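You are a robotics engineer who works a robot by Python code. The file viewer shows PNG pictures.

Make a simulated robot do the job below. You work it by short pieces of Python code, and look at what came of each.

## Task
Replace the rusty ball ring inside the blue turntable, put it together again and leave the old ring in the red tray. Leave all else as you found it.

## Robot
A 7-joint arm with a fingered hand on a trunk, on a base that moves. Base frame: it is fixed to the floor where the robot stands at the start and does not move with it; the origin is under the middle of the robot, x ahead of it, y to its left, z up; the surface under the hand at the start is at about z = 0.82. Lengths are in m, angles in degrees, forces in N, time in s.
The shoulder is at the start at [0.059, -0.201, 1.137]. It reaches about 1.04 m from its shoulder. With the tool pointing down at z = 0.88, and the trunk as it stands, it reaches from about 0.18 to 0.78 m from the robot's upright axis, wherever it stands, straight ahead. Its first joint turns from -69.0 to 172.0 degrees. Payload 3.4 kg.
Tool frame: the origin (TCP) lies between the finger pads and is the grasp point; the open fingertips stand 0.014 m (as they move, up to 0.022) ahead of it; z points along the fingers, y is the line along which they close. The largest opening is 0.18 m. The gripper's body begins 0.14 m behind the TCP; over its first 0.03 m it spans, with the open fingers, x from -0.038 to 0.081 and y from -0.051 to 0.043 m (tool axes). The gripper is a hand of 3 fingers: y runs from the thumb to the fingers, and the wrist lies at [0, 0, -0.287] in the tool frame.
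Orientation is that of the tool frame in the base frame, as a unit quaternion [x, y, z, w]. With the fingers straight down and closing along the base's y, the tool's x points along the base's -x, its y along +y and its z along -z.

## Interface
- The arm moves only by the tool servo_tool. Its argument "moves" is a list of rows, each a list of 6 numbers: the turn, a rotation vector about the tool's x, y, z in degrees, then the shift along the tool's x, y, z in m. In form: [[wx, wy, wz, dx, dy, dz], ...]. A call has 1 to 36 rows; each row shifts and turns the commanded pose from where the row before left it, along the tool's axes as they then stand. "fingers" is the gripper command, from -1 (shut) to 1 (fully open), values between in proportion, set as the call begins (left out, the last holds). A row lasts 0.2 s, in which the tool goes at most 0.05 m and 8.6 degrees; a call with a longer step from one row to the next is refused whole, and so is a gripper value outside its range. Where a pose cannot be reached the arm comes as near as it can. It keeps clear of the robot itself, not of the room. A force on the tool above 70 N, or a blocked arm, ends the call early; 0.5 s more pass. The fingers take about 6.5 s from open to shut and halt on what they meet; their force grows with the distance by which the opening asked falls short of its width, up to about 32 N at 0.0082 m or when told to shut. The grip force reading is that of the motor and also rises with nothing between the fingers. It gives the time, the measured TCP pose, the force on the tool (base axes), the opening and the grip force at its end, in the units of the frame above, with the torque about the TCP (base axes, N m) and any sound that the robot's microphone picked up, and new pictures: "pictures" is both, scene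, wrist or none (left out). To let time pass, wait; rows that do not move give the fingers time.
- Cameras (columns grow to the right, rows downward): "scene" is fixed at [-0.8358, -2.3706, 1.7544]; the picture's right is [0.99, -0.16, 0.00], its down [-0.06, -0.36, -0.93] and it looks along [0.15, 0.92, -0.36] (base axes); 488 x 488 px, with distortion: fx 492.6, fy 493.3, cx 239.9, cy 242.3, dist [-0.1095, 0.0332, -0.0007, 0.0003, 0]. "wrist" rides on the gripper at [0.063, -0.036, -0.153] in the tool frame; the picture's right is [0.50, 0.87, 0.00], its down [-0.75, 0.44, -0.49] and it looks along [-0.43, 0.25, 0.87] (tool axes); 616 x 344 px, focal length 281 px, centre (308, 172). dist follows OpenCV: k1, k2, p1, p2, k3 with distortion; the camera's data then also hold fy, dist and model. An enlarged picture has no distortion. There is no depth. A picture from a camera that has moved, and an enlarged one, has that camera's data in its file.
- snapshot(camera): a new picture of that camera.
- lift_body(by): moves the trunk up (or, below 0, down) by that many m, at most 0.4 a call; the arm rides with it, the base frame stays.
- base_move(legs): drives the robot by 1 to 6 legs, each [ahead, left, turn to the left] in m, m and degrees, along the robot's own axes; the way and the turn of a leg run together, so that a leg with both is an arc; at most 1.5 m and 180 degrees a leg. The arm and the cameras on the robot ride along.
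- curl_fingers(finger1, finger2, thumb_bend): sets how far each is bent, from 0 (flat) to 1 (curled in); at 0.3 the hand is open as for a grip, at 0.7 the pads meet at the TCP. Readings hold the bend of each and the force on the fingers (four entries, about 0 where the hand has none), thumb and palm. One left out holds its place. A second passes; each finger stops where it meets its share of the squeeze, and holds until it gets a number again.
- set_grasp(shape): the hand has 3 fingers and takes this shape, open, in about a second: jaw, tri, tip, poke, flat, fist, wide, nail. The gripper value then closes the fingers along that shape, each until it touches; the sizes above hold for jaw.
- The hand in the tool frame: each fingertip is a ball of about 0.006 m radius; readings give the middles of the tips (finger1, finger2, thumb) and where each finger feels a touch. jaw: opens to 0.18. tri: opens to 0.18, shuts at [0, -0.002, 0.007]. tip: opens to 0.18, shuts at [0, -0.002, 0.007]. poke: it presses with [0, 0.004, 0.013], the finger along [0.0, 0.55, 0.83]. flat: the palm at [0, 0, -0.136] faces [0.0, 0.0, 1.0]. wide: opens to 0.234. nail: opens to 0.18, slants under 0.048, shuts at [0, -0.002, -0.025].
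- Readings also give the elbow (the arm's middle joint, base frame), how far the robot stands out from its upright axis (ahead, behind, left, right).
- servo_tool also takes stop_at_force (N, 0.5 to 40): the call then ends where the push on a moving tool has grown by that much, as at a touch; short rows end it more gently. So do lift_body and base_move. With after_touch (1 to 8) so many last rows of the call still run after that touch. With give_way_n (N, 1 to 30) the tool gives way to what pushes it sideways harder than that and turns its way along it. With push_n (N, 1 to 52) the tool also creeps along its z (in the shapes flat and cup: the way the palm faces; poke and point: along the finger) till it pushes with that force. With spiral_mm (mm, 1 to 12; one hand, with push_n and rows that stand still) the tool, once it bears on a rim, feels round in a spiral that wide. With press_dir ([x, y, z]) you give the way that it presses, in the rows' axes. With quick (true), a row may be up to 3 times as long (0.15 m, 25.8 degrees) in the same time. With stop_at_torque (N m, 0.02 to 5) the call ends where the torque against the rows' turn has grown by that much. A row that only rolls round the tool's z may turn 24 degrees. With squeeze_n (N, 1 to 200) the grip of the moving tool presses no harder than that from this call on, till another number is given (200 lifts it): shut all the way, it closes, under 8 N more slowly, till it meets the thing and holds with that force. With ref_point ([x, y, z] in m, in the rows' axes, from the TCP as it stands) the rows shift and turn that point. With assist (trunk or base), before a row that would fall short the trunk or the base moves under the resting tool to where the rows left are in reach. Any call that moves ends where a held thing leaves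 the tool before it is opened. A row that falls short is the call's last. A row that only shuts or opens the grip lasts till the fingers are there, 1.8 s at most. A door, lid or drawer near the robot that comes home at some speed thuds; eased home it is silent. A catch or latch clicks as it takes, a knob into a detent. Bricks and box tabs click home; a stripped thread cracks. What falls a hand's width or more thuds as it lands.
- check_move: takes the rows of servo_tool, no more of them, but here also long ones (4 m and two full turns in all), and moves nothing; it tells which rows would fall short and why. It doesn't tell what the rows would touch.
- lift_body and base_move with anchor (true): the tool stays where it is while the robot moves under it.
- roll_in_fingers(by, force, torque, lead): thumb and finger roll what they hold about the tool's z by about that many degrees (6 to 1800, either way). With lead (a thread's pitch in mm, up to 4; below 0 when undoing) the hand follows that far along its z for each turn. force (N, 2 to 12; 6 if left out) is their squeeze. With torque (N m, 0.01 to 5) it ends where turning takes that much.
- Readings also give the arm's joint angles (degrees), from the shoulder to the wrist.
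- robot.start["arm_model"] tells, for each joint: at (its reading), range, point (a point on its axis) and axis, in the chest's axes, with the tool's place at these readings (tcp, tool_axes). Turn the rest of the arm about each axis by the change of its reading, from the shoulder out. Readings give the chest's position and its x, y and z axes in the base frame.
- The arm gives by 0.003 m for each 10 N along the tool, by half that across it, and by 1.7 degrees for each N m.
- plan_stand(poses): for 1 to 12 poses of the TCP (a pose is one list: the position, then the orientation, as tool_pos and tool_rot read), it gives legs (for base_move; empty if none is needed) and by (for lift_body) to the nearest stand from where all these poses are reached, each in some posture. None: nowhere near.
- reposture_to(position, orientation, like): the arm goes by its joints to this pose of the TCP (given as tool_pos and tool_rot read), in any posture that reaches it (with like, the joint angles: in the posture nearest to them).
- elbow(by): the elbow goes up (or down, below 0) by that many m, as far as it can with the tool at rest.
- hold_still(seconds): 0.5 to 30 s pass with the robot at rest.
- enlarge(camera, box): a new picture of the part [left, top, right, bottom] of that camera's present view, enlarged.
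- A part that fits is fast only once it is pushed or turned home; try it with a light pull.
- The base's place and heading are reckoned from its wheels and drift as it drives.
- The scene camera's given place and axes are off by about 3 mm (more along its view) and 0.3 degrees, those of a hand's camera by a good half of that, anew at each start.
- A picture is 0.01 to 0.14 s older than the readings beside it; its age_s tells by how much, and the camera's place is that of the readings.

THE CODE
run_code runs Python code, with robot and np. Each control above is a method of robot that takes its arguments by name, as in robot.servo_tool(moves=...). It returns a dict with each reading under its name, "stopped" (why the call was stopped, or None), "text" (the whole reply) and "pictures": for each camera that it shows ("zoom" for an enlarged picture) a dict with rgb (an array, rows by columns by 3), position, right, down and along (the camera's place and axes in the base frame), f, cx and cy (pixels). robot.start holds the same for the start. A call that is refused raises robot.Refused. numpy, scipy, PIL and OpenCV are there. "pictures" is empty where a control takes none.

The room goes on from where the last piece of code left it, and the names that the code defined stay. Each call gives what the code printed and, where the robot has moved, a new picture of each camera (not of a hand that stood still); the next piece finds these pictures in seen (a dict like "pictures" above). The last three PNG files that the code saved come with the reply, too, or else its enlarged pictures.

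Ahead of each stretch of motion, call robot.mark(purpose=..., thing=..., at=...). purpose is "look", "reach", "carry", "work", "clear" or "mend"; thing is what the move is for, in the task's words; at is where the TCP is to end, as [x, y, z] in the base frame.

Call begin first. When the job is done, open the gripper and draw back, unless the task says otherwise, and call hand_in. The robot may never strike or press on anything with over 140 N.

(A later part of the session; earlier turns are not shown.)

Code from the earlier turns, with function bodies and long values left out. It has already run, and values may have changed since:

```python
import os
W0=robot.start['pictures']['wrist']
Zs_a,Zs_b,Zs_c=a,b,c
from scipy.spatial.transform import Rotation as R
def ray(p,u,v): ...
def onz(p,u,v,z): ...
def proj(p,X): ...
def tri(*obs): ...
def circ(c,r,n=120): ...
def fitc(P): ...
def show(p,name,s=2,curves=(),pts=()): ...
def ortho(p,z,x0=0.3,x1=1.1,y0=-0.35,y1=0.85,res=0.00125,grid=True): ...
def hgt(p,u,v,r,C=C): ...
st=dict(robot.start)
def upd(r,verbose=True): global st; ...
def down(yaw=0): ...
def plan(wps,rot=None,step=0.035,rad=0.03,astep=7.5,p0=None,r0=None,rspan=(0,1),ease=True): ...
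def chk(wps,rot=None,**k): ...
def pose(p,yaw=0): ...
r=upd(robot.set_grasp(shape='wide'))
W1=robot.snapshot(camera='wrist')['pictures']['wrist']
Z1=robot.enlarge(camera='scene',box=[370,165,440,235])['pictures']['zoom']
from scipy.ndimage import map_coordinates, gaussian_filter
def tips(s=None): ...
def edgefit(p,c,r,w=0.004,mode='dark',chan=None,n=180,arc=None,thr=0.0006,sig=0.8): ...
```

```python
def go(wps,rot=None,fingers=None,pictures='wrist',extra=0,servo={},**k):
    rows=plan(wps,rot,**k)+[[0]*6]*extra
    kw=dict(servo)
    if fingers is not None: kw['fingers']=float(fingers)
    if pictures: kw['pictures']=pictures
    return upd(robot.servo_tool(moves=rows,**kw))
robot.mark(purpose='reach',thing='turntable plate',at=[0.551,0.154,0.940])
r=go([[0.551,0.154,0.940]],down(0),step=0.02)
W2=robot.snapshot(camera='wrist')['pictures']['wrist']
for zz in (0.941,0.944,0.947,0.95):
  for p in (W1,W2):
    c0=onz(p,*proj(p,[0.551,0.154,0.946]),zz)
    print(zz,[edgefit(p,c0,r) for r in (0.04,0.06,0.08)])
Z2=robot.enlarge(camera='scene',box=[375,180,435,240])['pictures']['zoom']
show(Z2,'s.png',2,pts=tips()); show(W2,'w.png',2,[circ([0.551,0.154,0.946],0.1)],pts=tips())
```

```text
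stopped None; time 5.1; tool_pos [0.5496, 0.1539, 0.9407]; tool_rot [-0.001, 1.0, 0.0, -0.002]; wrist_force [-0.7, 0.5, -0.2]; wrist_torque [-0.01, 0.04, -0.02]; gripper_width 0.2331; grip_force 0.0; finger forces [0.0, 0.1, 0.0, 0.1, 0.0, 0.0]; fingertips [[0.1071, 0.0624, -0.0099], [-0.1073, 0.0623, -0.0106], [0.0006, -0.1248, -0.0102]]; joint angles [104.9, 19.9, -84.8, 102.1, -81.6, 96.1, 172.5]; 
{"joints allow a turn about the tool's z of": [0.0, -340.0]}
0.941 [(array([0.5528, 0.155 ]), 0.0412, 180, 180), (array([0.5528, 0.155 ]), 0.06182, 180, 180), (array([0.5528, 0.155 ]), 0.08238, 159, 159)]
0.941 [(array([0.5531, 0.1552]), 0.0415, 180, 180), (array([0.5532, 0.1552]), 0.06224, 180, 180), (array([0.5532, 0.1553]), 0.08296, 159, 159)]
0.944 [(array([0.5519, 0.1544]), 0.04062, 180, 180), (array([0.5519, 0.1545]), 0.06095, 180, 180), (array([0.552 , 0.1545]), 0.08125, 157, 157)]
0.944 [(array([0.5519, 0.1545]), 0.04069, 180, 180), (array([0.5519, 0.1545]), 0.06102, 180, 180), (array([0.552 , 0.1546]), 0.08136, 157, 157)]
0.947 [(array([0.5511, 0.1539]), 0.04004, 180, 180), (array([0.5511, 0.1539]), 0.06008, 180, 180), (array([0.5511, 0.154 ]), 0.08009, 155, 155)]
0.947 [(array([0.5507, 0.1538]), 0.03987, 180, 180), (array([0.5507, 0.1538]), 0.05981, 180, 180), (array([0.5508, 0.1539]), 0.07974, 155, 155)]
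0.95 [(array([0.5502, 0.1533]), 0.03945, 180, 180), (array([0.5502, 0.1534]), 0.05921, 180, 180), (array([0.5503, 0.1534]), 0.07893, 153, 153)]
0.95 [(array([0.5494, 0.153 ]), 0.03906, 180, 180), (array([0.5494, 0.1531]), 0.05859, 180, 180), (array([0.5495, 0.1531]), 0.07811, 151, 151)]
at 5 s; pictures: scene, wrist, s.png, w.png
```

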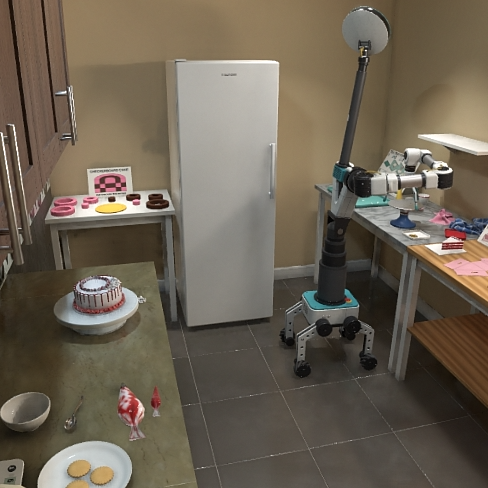

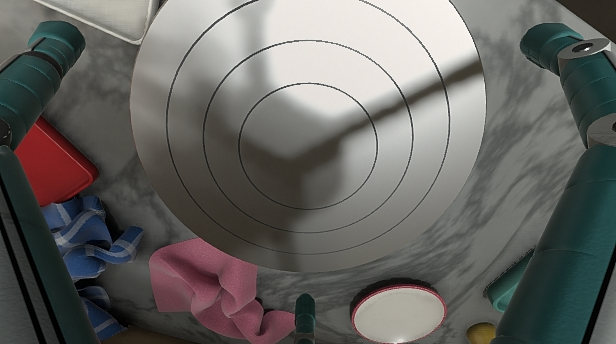

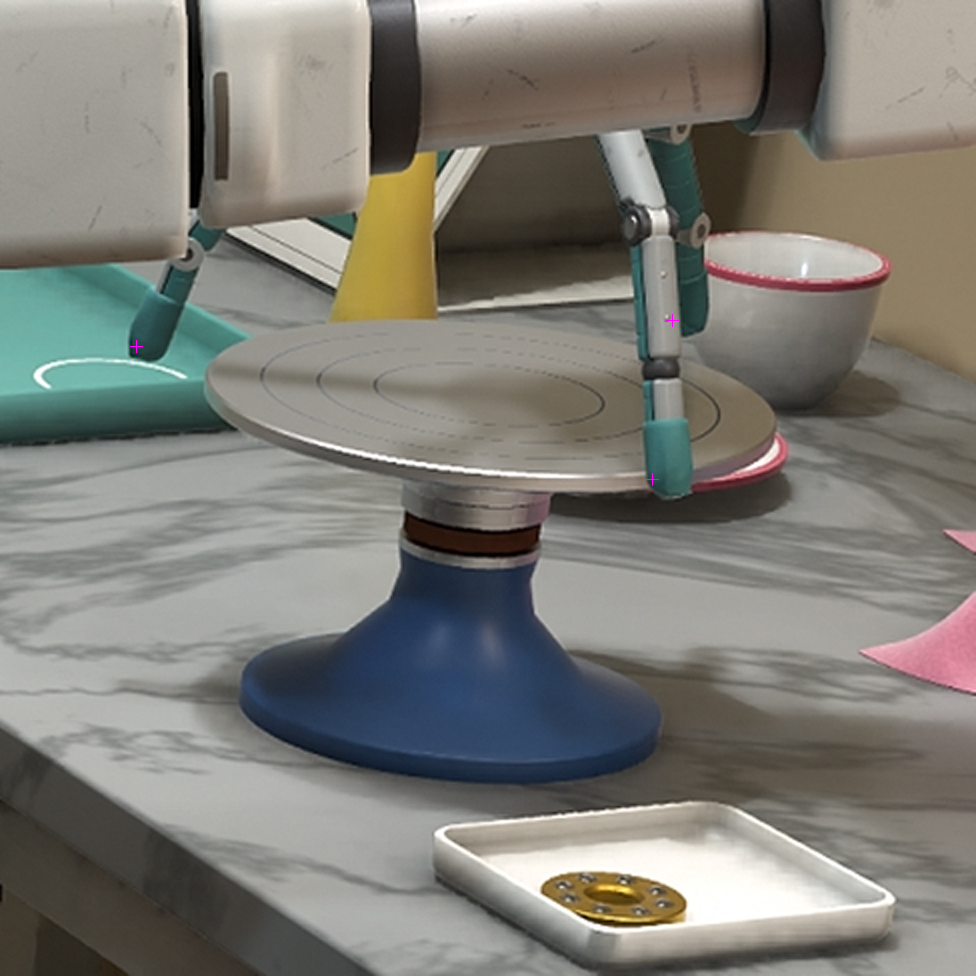

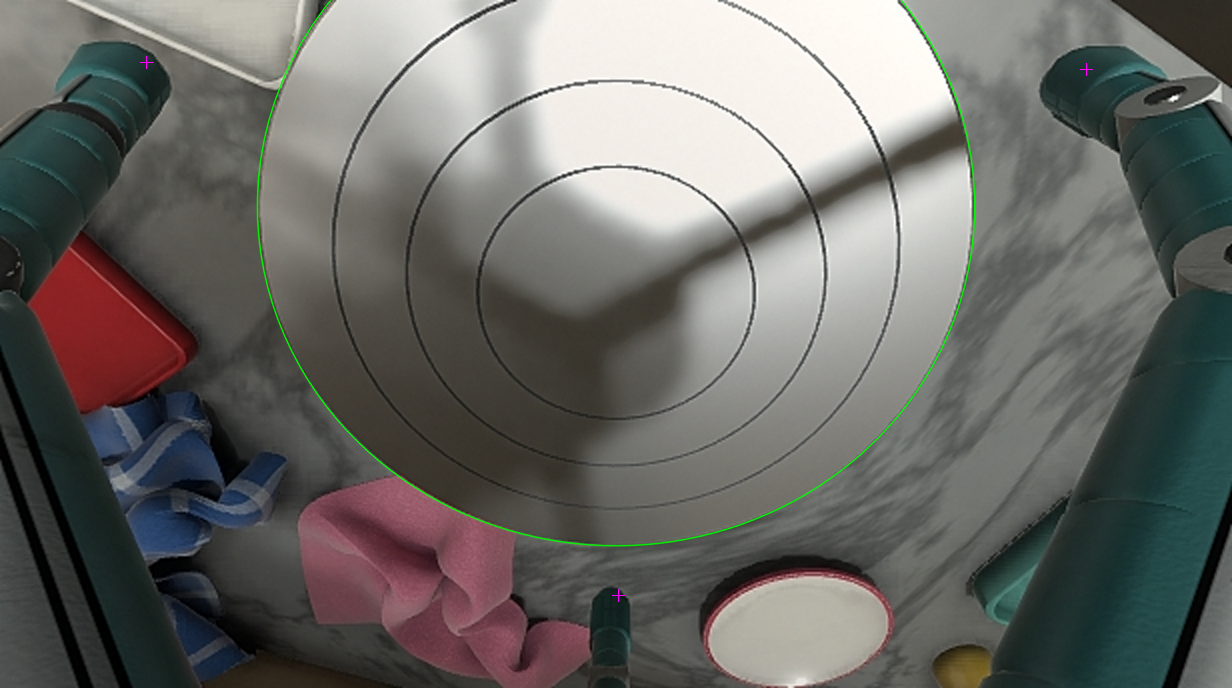

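```python
r=go([[0.5503,0.156,0.940]],down(0),fingers=-1,extra=7,servo=dict(squeeze_n=25))
print(r['text']); print(tips(), fitc(tips()))
W3=robot.snapshot(camera='wrist')['pictures']['wrist']; st_grip=st
print([edgefit(W3,[0.551,0.154,0.9455],r) for r in (0.04,0.06,0.08)])
Z2=robot.enlarge(camera='scene',box=[375,180,435,240])['pictures']['zoom']
show(Z2,'s.png',2,pts=tips()); show(W3,'w.png',2,pts=tips())
```

```text
stopped None; time 7.2; tool_pos [0.5491, 0.1562, 0.9428]; tool_rot [0.0, 1.0, 0.0, 0.002]; wrist_force [-0.8, -1.1, 3.1]; wrist_torque [-0.04, 0.1, 0.01]; gripper_width 0.2021; grip_force 25.2; finger forces [23.8, 24.2, 0.1, 0.2, 25.5, 0.0]; fingertips [[0.0903, 0.0517, 0.0033], [-0.0868, 0.0507, 0.0046], [0.0006, -0.1042, 0.0012]]; joint angles [105.0, 19.5, -84.9, 102.0, -81.7, 96.1, 172.8]; 
{'mean force': [-0.27, -0.27, 0.87], 'touch': [[0.087, 0.0495, 0.0004], [-0.0846, 0.0488, -0.0012], [0.0004, -0.1007, -0.0016]], "joints allow a turn about the tool's z of": [0.0, -340.0]}
time: 7.2
tool_pos: [0.5491, 0.1562, 0.9428]
tool_rot: [0.0, 1.0, 0.0, 0.002]
wrist_force: [-0.8, -1.1, 3.1]
mean force: [-0.27, -0.27, 0.87]
wrist_torque: [-0.04, 0.1, 0.01]
gripper_width: 0.2021
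grip_force: 25.2
shape: wide
bend: [0.25, 0.27, 0.33]
finger forces: [23.8, 24.2, 0.1, 0.2, 25.5, 0.0]
fingertips: [[0.0903, 0.0517, 0.0033], [-0.0868, 0.0507, 0.0046], [0.0006, -0.1042, 0.0012]]
touch: [[0.087, 0.0495, 0.0004], [-0.0846, 0.0488, -0.0012], [0.0004, -0.1007, -0.0016]]
joint angles: [105.0, 19.5, -84.9, 102.0, -81.7, 96.1, 172.8]
elbow: [0.537, -0.1949, 1.1914]
joints allow a turn about the tool's z of: [0.0, -340.0]
trunk travel left (down, up): [-0.245, 0.297]
robot x, y, heading: [0.1091, 0.1084, -0.6]
stands out: [0.547, 0.258, 0.242, 0.364]
chest position: [0.1515, 0.1049, 1.1382]
chest axes: [[0.9912, -0.0067, -0.1324], [0.0071, 1.0, 0.0026], [0.1323, -0.0035, 0.9912]]
[[0.4588 0.2079 0.9391]
 [0.6359 0.2069 0.9385]
 [0.5485 0.052  0.9416]] (array([0.5471, 0.1549]), np.float64(0.10293431615624116), np.float64(6.38378239159465e-16))
[(array([0.55  , 0.1532]), 0.04018, 180, 180), (array([0.55  , 0.1533]), 0.06027, 180, 180), (array([0.55  , 0.1534]), 0.08035, 156, 156)]
at 7 s; pictures: scene, wrist, s.png, w.png
```

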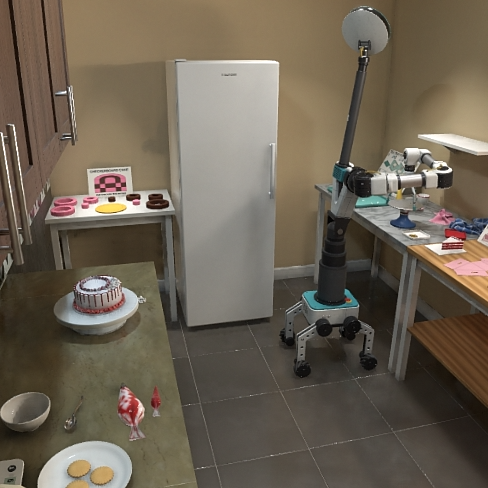

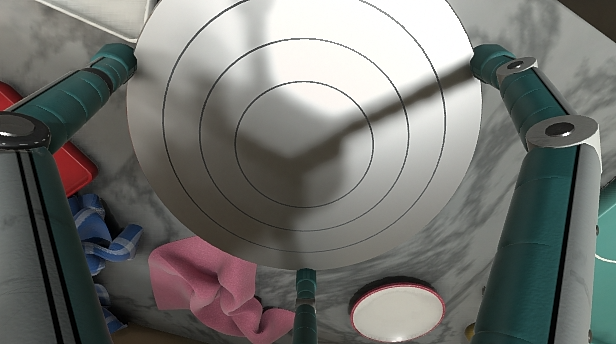

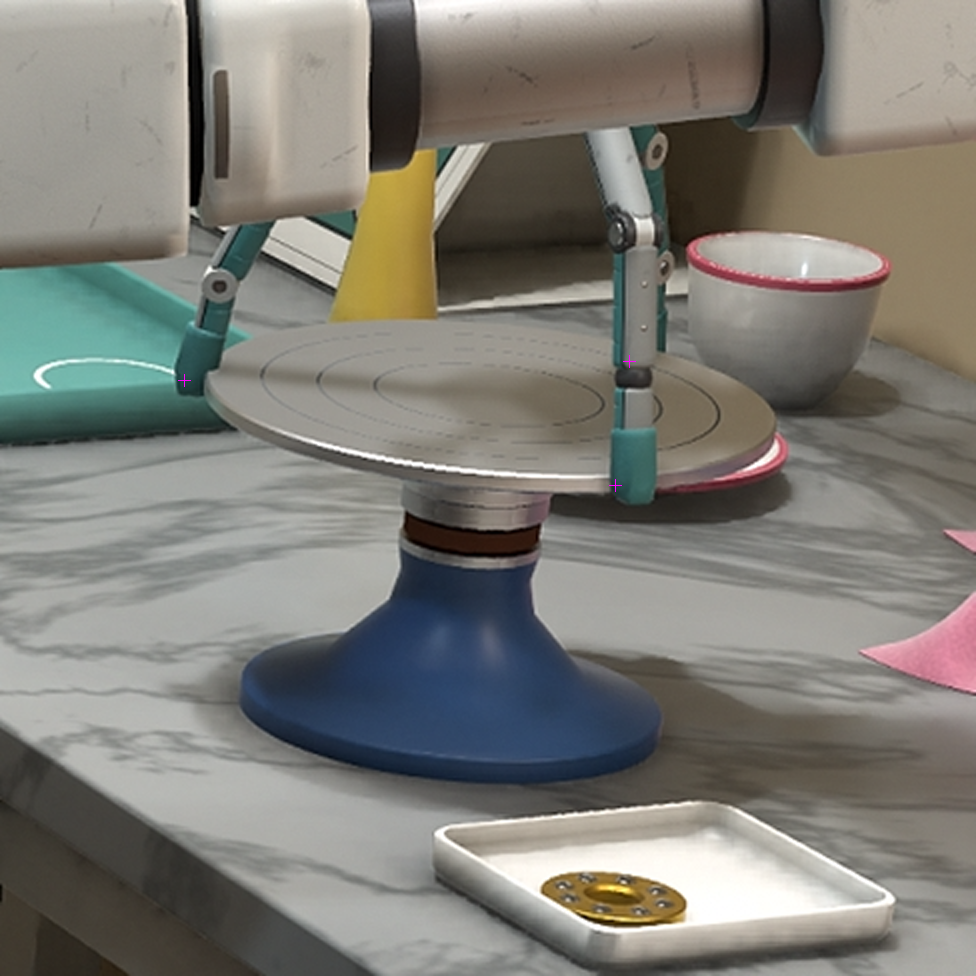

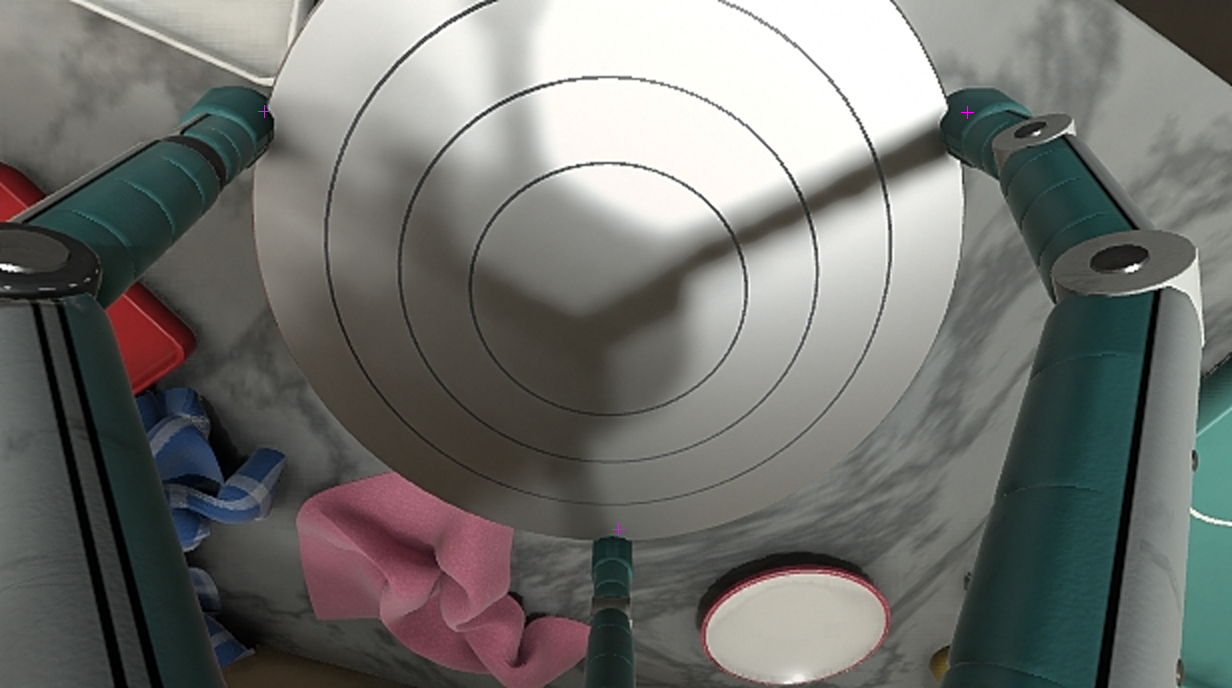

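```python
robot.mark(purpose='carry',thing='turntable plate',at=[0.549,0.156,1.005])
p=np.array(st['tool_pos'])
r=go([p+[0,0,0.062]],step=0.012)
print(r.get('touch'))
W4=r['pictures']['wrist']; st_lift=st
Z2=robot.enlarge(camera='scene',box=[381,183,431,233])['pictures']['zoom']
show(Z2,'s.png',2)
```

```text
stopped stopped in row 6: the held thing left the tool; the commanded pose is now the measured one; time 8.7; tool_pos [0.5502, 0.1567, 0.9872]; tool_rot [0.0, 1.0, 0.0, 0.002]; wrist_force [0.6, -1.1, 0.3]; wrist_torque [-0.02, 0.06, 0.01]; gripper_width 0.0438; grip_force 0.0; finger forces [0.0, 0.1, 0.0, 0.1, 0.0, 0.1]; fingertips [[0.0142, 0.0081, 0.0052], [-0.0139, 0.0077, 0.0051], [0.0008, -0.0332, 0.0059]]; joint angles [111.6, 19.4, -86.2, 100.1, -75.8, 95.9, 171.4]; 
{"joints allow a turn about the tool's z of": [0.0, -340.0], 'stopped in row 6': 'the held thing left the tool; the commanded pose is now the measured one'}
None
at 9 s; pictures: scene, wrist, s.png
```

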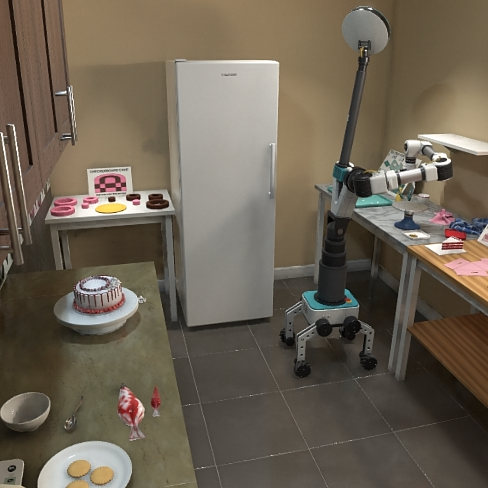

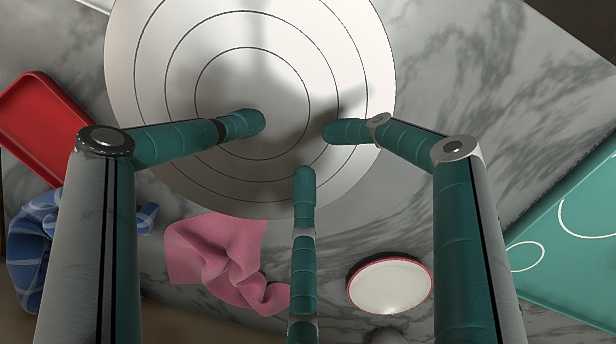

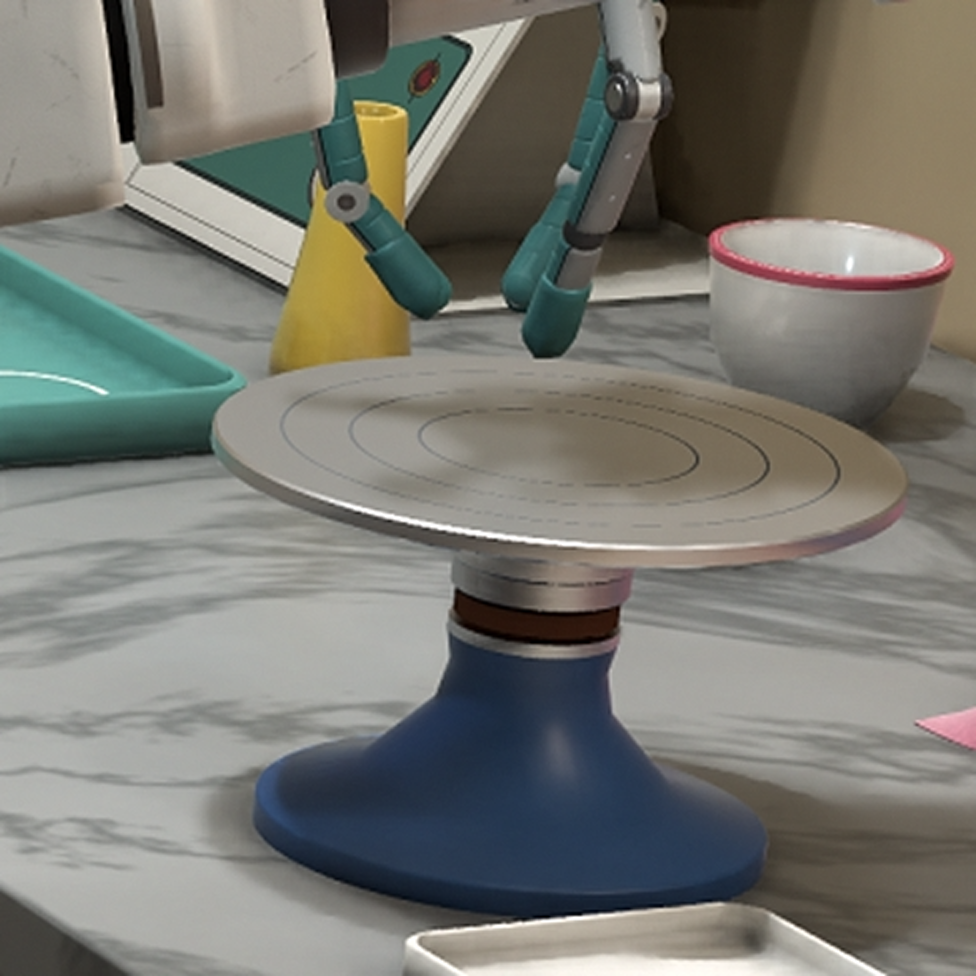

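```python
print(r['text'])
W4=robot.snapshot(camera='wrist')['pictures']['wrist']
cc,rr,e=fitc([onz(W4,u,v,0.9455) for u,v in [(195,103),(309,103),(250,47),(256,159)]]); print(cc,rr,e)
print([edgefit(W4,[cc[0],cc[1],0.9455],r_) for r_ in (0.04,0.06,0.08)])
Z3=robot.enlarge(camera='scene',box=[375,180,435,240])['pictures']['zoom']
show(Z3,'s.png',2); show(W4,'w.png',2,[circ([cc[0],cc[1],0.9455],0.1)],pts=tips())
```

```text
time: 8.7
tool_pos: [0.5502, 0.1567, 0.9872]
tool_rot: [0.0, 1.0, 0.0, 0.002]
wrist_force: [0.6, -1.1, 0.3]
wrist_torque: [-0.02, 0.06, 0.01]
gripper_width: 0.0438
grip_force: 0.0
shape: wide
bend: [0.66, 0.66, 0.57]
finger forces: [0.0, 0.1, 0.0, 0.1, 0.0, 0.1]
fingertips: [[0.0142, 0.0081, 0.0052], [-0.0139, 0.0077, 0.0051], [0.0008, -0.0332, 0.0059]]
joint angles: [111.6, 19.4, -86.2, 100.1, -75.8, 95.9, 171.4]
elbow: [0.5301, -0.1951, 1.2313]
joints allow a turn about the tool's z of: [0.0, -340.0]
trunk travel left (down, up): [-0.246, 0.296]
robot x, y, heading: [0.1049, 0.1042, -0.3]
stands out: [0.548, 0.258, 0.242, 0.363]
chest position: [0.1504, 0.1038, 1.1405]
chest axes: [[0.9913, -0.0068, -0.1315], [0.0072, 1.0, 0.0024], [0.1315, -0.0033, 0.9913]]
stopped in row 6: the held thing left the tool; the commanded pose is now the measured one
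[0.5603 0.1167] 0.04027590665922595 4.494218468580752e-05
[(array([0.5606, 0.1164]), 0.0404, 163, 180), (array([0.5606, 0.1164]), 0.06056, 151, 180), (array([0.5607, 0.1165]), 0.0808, 115, 141)]
at 10 s; pictures: s.png, w.png
```

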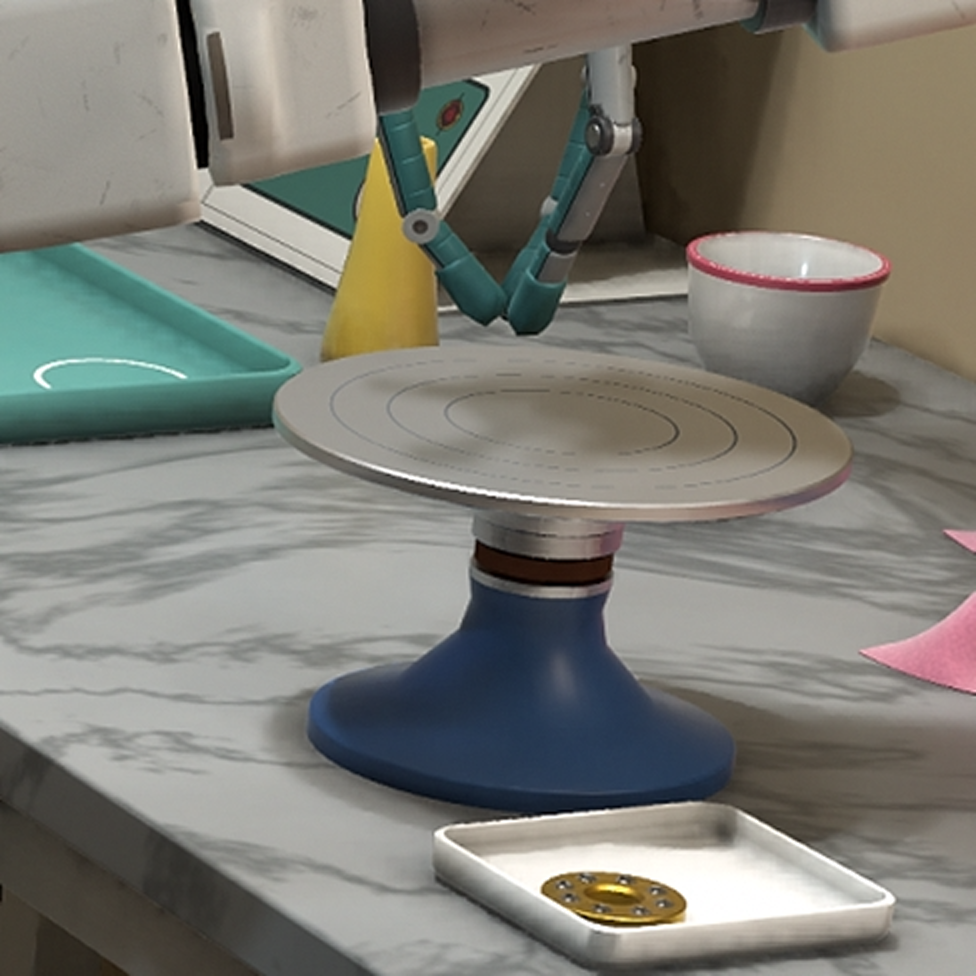

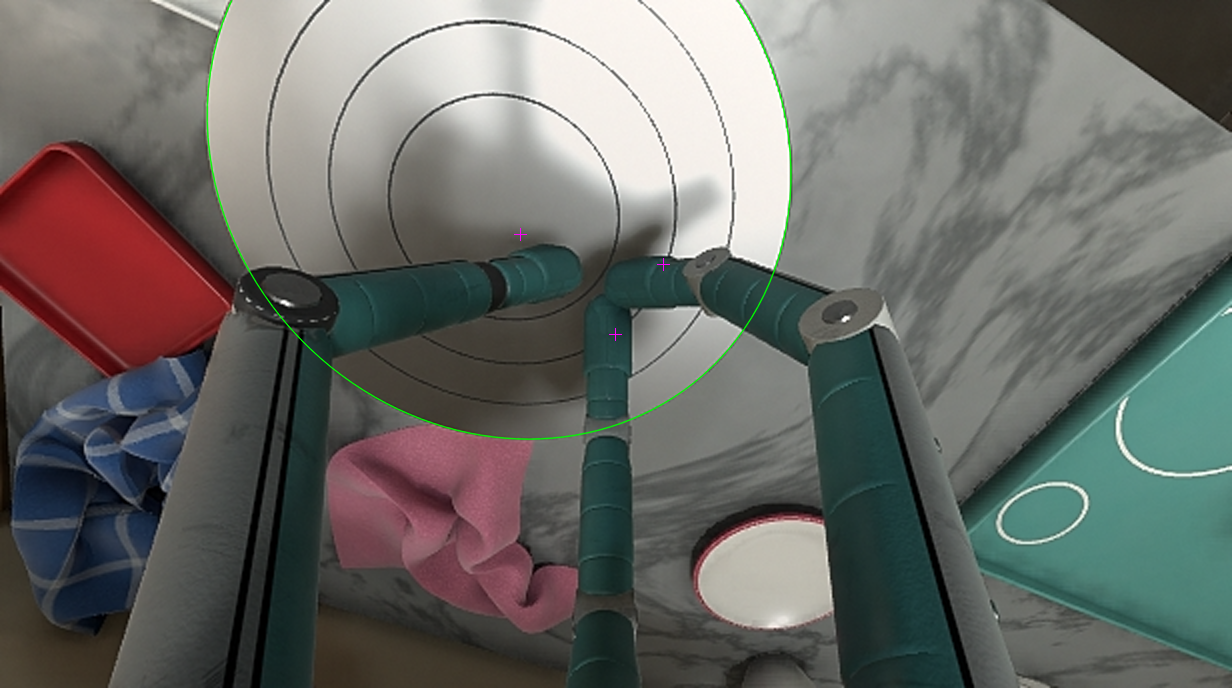

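```python
DELTA=down(0).inv().apply([-0.0022,0.002,-0.0015])
def cal(p,s=None):
    s=s or st; q=dict(p); q['position']=p['position']+R.from_quat(s['tool_rot']).apply(DELTA); return q
def wsnap(): return cal(robot.snapshot(camera='wrist')['pictures']['wrist'])
def wzoom(box): return cal(robot.enlarge(camera='wrist',box=[int(b) for b in box])['pictures']['zoom'])
def szoom(box): return robot.enlarge(camera='scene',box=box)['pictures']['zoom']
def platefit(p,c):
    c=np.array(c,float)
    for i in range(2):
        cc,rr,n,m=edgefit(p,c,0.06,w=0.006)
        c=p['position']+(np.r_[cc,c[2]]-p['position'])*0.06/rr
    return c,n
robot.mark(purpose='mend',thing='turntable plate',at=[0.558,0.118,0.929])
upd(robot.set_grasp(shape='wide'))
c,n=platefit(wsnap(),[0.558,0.118,0.9445]); print(c,n)
r=go([[c[0],c[1],0.965],[c[0],c[1],0.929]],down(0),step=0.02,rad=0.012)
W5=wsnap(); c,n=platefit(W5,c); print(c,n)
show(szoom([378,180,438,240]),'s.png',2,pts=tips())
```

```text
stopped None; time 10.7; tool_pos [0.5504, 0.1571, 0.9873]; tool_rot [0.0, 1.0, -0.001, 0.002]; wrist_force [-0.3, 0.0, -0.1]; wrist_torque [0.01, 0.02, 0.03]; gripper_width 0.0714; grip_force 0.1; finger forces [0.0, 0.0, 0.1, 0.0, 0.0, 0.0]; fingertips [[0.0361, 0.0208, 0.0071], [-0.0369, 0.0207, 0.0086], [0.0, -0.0434, 0.0081]]; joint angles [111.6, 19.3, -86.2, 100.0, -75.7, 96.0, 171.4]; 
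[0.5577 0.1184 0.946 ] 159
stopped None; time 12.7; tool_pos [0.558, 0.1177, 0.9298]; tool_rot [0.0, 1.0, 0.0, 0.001]; wrist_force [0.2, 0.4, 0.4]; wrist_torque [-0.02, 0.03, 0.02]; gripper_width 0.2334; grip_force 0.1; finger forces [0.0, 0.0, 0.0, 0.0, 0.0, 0.0]; fingertips [[0.1068, 0.0623, -0.0101], [-0.1074, 0.0612, -0.0097], [-0.0001, -0.1252, -0.0088]]; joint angles [106.7, 25.6, -89.0, 105.1, -80.9, 92.6, 169.3]; 
{"joints allow a turn about the tool's z of": [0.0, -340.0]}
[0.5571 0.1181 0.9453] 180
at 13 s; pictures: scene, wrist, s.png
```

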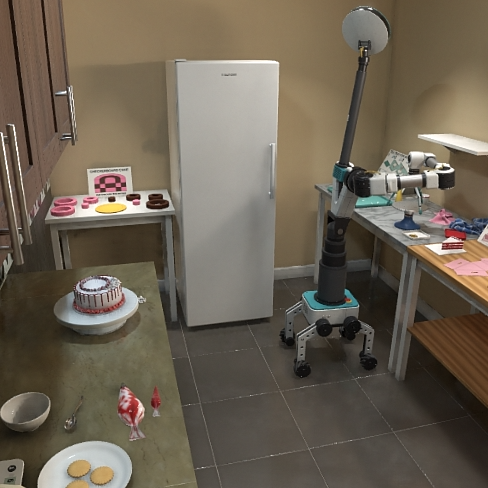

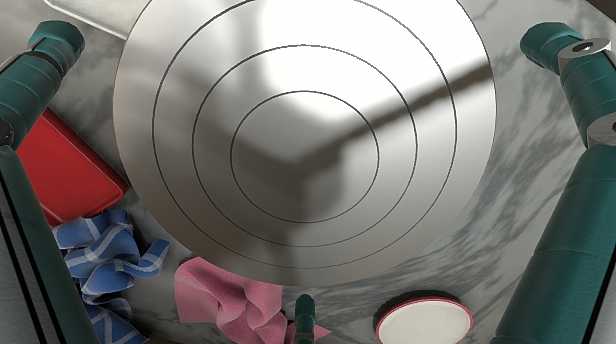

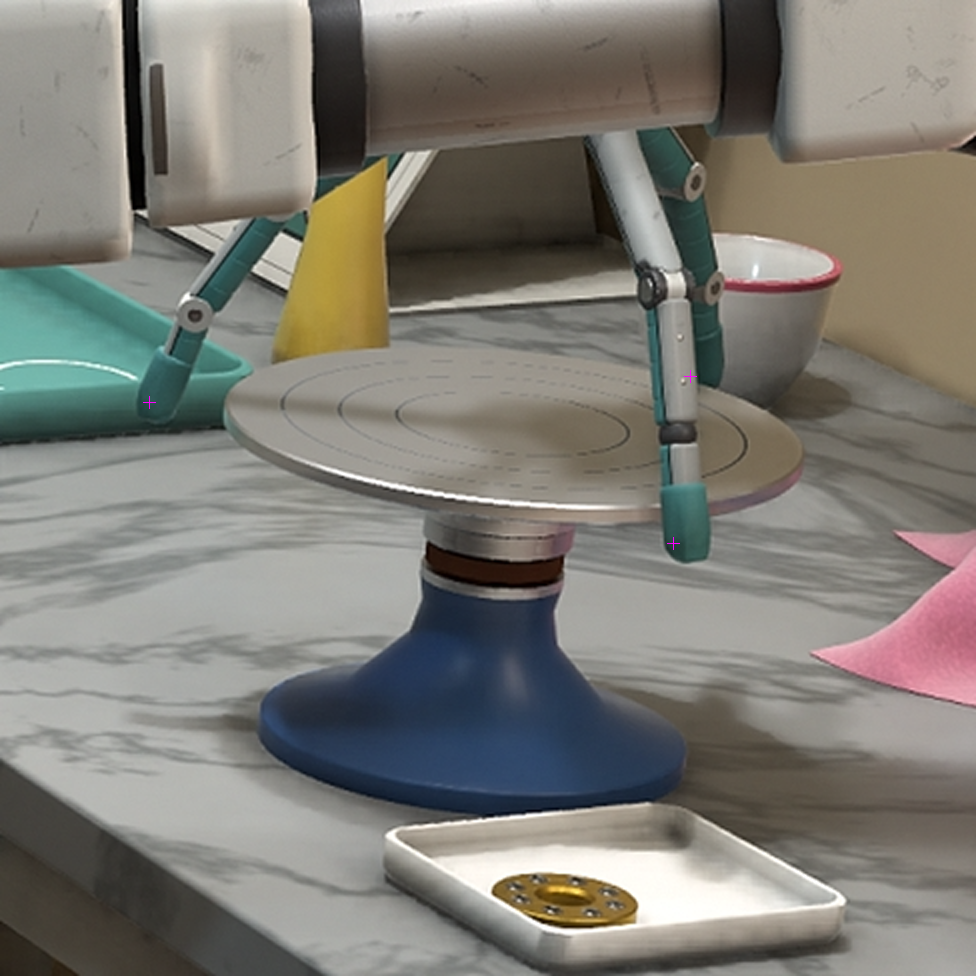

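```python
robot.mark(purpose='reach',thing='turntable plate',at=[0.558,0.118,0.929])
r=upd(robot.servo_tool(moves=[[0]*6]*6,fingers=0.6,squeeze_n=14,pictures='wrist'))
W6=wsnap(); c,n=platefit(W6,c); print(c,n); st_grip=st
show(szoom([378,180,438,240]),'s.png',2,pts=tips())
show(szoom([383,192,403,212]),'s2.png',2,pts=tips())
```

```text
stopped None; time 15.1; tool_pos [0.5578, 0.1174, 0.9296]; tool_rot [-0.001, 1.0, -0.001, 0.001]; wrist_force [-0.2, -1.5, 0.6]; wrist_torque [-0.12, 0.0, -0.03]; gripper_width 0.2103; grip_force 13.6; finger forces [13.0, 12.0, 0.0, 0.1, 14.0, 0.1]; fingertips [[0.0911, 0.0515, -0.0001], [-0.0905, 0.0509, 0.0015], [0.0001, -0.1057, 0.0003]]; joint angles [106.8, 25.5, -89.1, 105.1, -80.9, 92.7, 169.4]; 
{'mean force': [-0.31, -0.81, 0.13], 'touch': [[0.0865, 0.0493, -0.0147], [-0.0862, 0.0488, -0.0106], [0.0008, -0.0992, -0.0155]], "joints allow a turn about the tool's z of": [0.0, -340.0]}
[0.5575 0.1181 0.9441] 180
at 15 s; pictures: scene, wrist, s.png, s2.png
```

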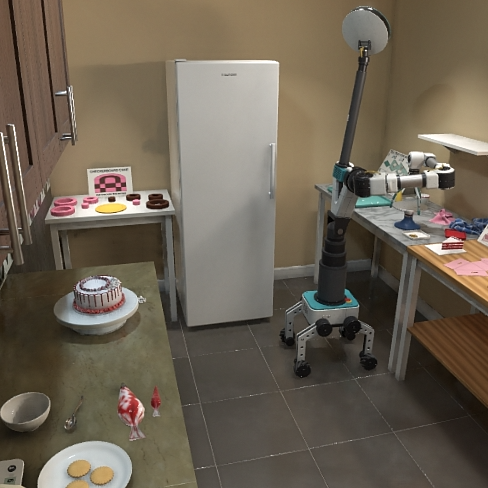

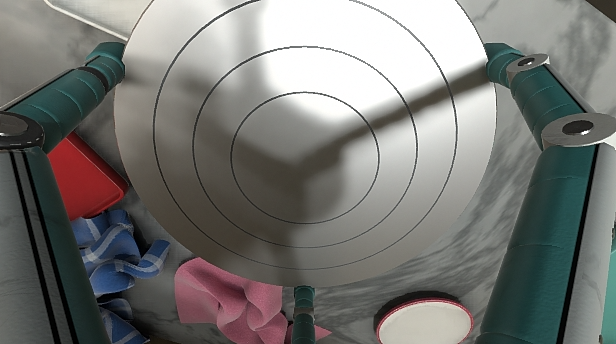

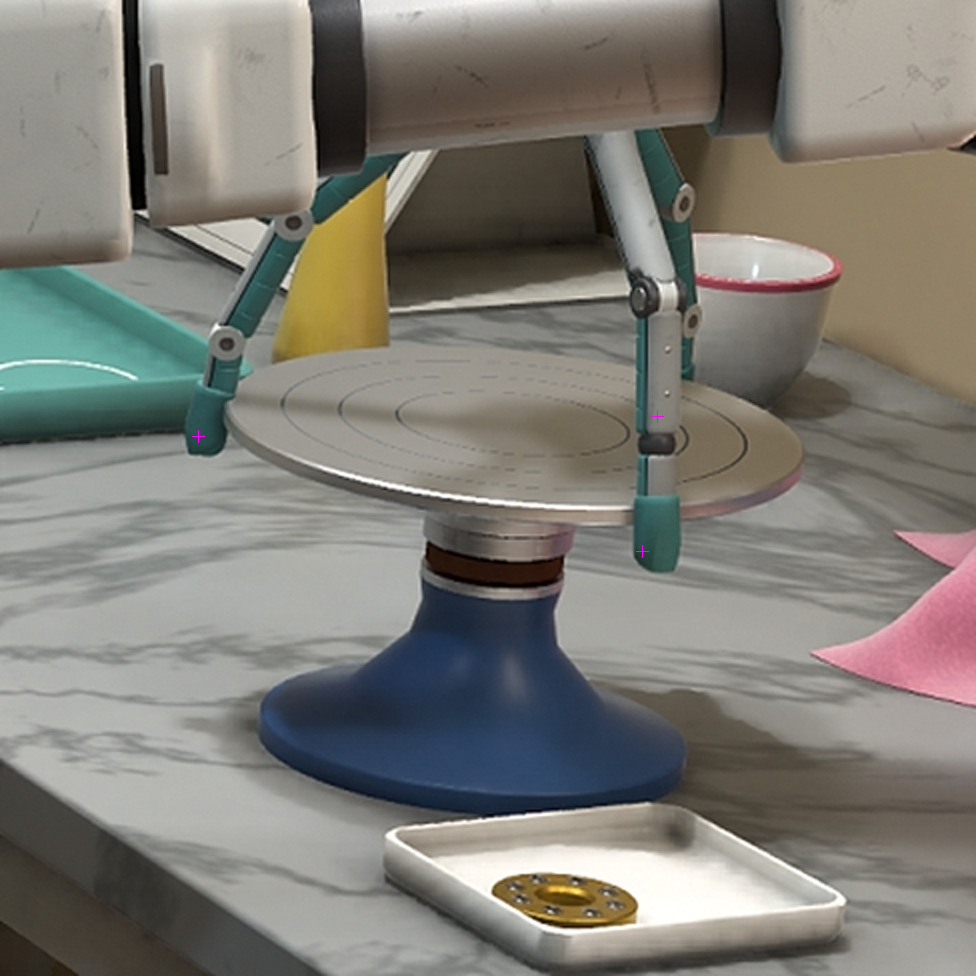

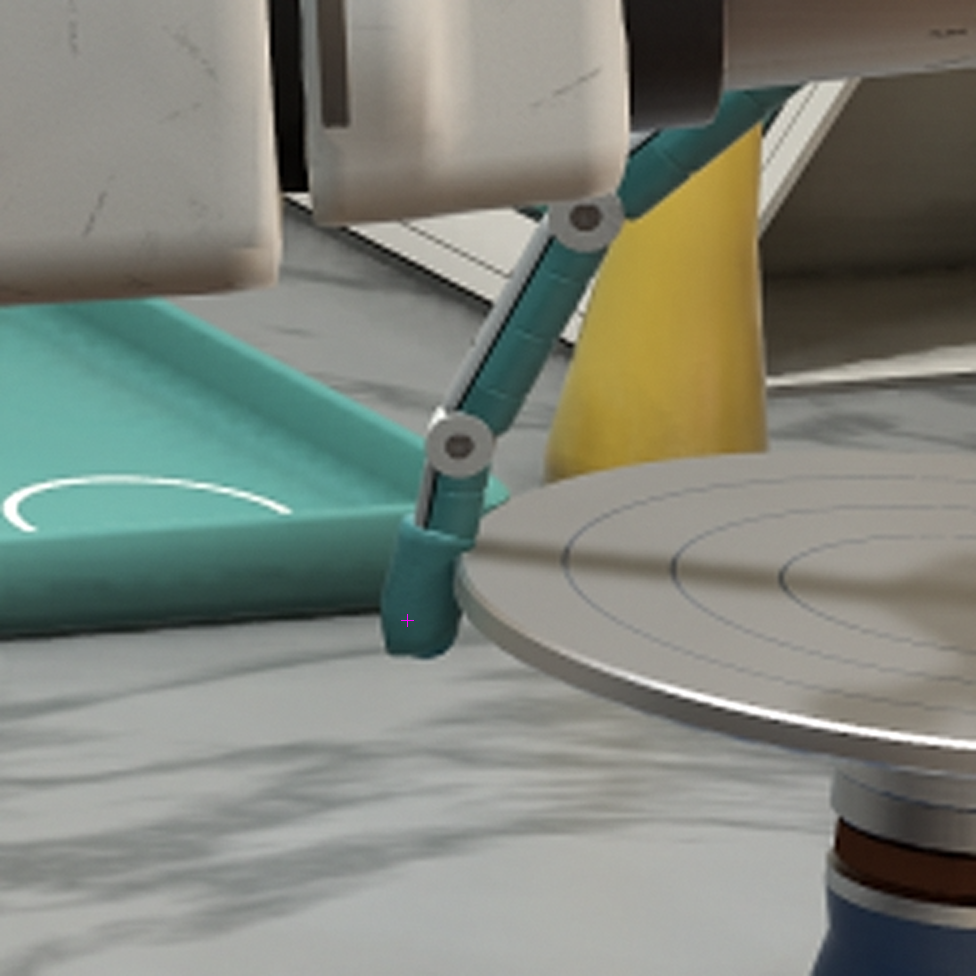

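```python
def intool(X,s=None):
    s=s or st; return R.from_quat(s['tool_rot']).inv().apply(np.array(X)-s['tool_pos'])
print(intool(c))
robot.mark(purpose='carry',thing='turntable plate',at=[0.558,0.118,0.99])
r=upd(robot.servo_tool(moves=[[0,0,0,0,0,-0.003]]*4+[[0]*6]*3,pictures='wrist'))
c,n=platefit(wsnap(),c+[0,0,0.008]); print(c,n,intool(c))
show(szoom([383,190,433,240]),'s.png',2,pts=tips())
```

```text
[ 0.0003  0.0007 -0.0145]
stopped None; time 16.6; tool_pos [0.5576, 0.1179, 0.9383]; tool_rot [-0.001, 1.0, -0.002, 0.001]; wrist_force [-1.5, -1.0, -7.2]; wrist_torque [-0.15, 0.01, 0.03]; gripper_width 0.2095; grip_force 13.6; finger forces [12.6, 10.9, 0.0, 0.0, 10.3, 0.1]; fingertips [[0.0906, 0.0508, 0.0003], [-0.0889, 0.0505, 0.0012], [-0.0002, -0.1038, 0.0011]]; joint angles [107.4, 25.4, -88.6, 104.8, -80.2, 93.4, 169.2]; 
{'mean force': [-2.01, -0.97, -7.65], 'touch': [[0.0871, 0.0495, -0.013], [-0.0856, 0.0479, -0.0103], [0.0, -0.0993, 0.0017]], "joints allow a turn about the tool's z of": [0.0, -340.0]}
[0.5613 0.1218 0.9447] 95 [-0.0038  0.0039 -0.0064]
at 17 s; pictures: scene, wrist, s.png
```

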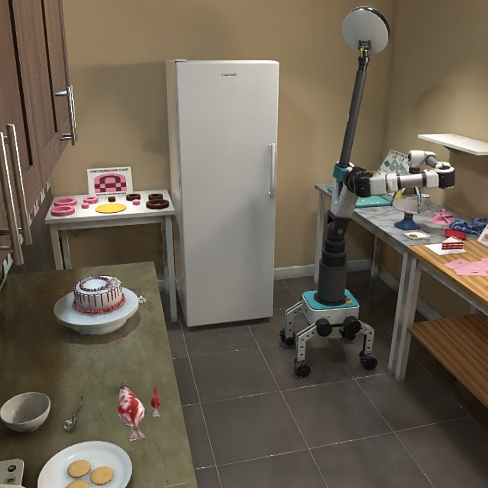

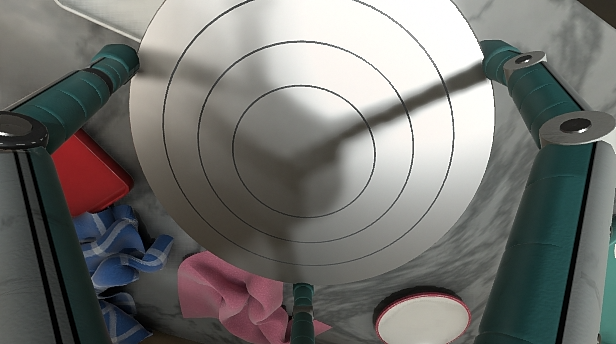

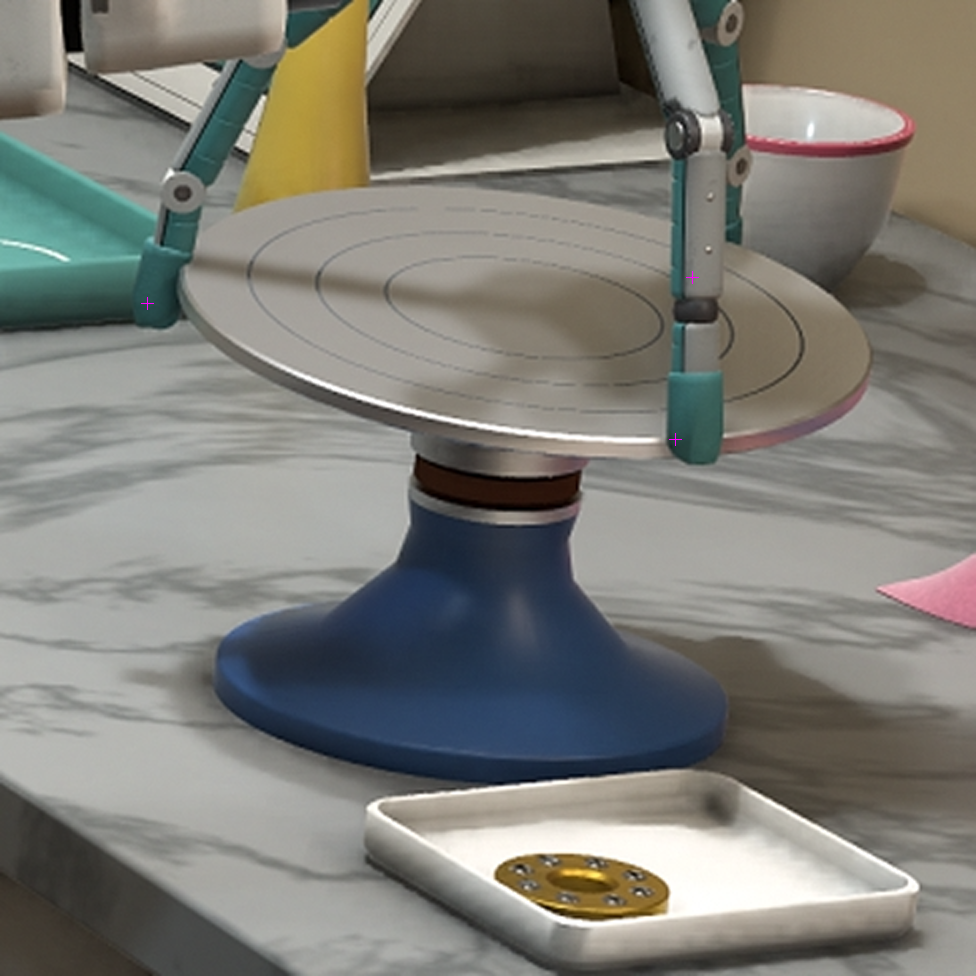

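```python
Zt=szoom([378,180,438,240]); show(Zt,'s.png',2)
Zt2=szoom([397,204,419,226]); show(Zt2,'s2.png',2)
print(sorted(os.listdir('pics')))
```

```text
['000_scene.json', '000_scene.png', '000_wrist.json', '000_wrist.png', '001_scene.json', '001_scene.png', '001_wrist.json', '001_wrist.png', '002_zoom.json', '002_zoom.png', '003_zoom.json', '003_zoom.png', '004_zoom.json', '004_zoom.png', '005_zoom.json', '005_zoom.png', '006_zoom.json', '006_zoom.png', '007_zoom.json', '007_zoom.png', '014_scene.json', '014_scene.png', '014_wrist.json', '014_wrist.png', '017_zoom.json', '017_zoom.png', '018_zoom.json', '018_zoom.png', '019_scene.json', '019_scene.png', '019_wrist.json', '019_wrist.png', '029_scene.json', '029_scene.png', '029_wrist.json', '029_wrist.png', '030_scene.json', '030_scene.png', '032_wrist.json', '032_wrist.png', '033_zoom.json', '033_zoom.png', '034_scene.json', '034_scene.png', '034_wrist.json', '034_wrist.png', '035_wrist.json', '035_wrist.png', '036_wrist.json', '036_wrist.png', '037_zoom.json', '037_zoom.png', '038_scene.json', '038_scene.png', '038_wrist.json', '038_wrist.png', '039_wrist.json', '039_wrist.png', '040_wrist.json', '040_wrist.png', '041_zoom.json', '041_zoom.png', '042_scene.json', '042_scene.png', '042_wrist.json', '042_wrist.png', '043_wrist.json', '043_wrist.png', '044_zoom.json', '044_zoom.png', '045_scene.json', '045_scene.png', '045_wrist.json', '045_wrist.png', '046_wrist.json', '046_wrist.png', '047_zoom.json', '047_zoom.png', '049_wrist.json', '049_wrist.png', '050_wrist.json', '050_wrist.png', '051_wrist.json', '051_wrist.png', '052_zoom.json', '052_zoom.png', '053_scene.json', '053_scene.png', '053_wrist.json', '053_wrist.png', '054_wrist.json', '054_wrist.png', '055_wrist.json', '055_wrist.png', '056_zoom.json', '056_zoom.png',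 '057_zoom.json', '057_zoom.png', '058_scene.json', '058_scene.png', '058_wrist.json', '058_wrist.png', '059_wrist.json', '059_wrist.png', '060_wrist.json', '060_wrist.png', '061_zoom.json', '061_zoom.png', '062_scene.json', '062_scene.png', '062_wrist.json', '062_wrist.png', '063_zoom.json', '063_zoom.png', '064_zoom.json', '064_zoom.png']
at 17 s; pictures: s.png, s2.png
```

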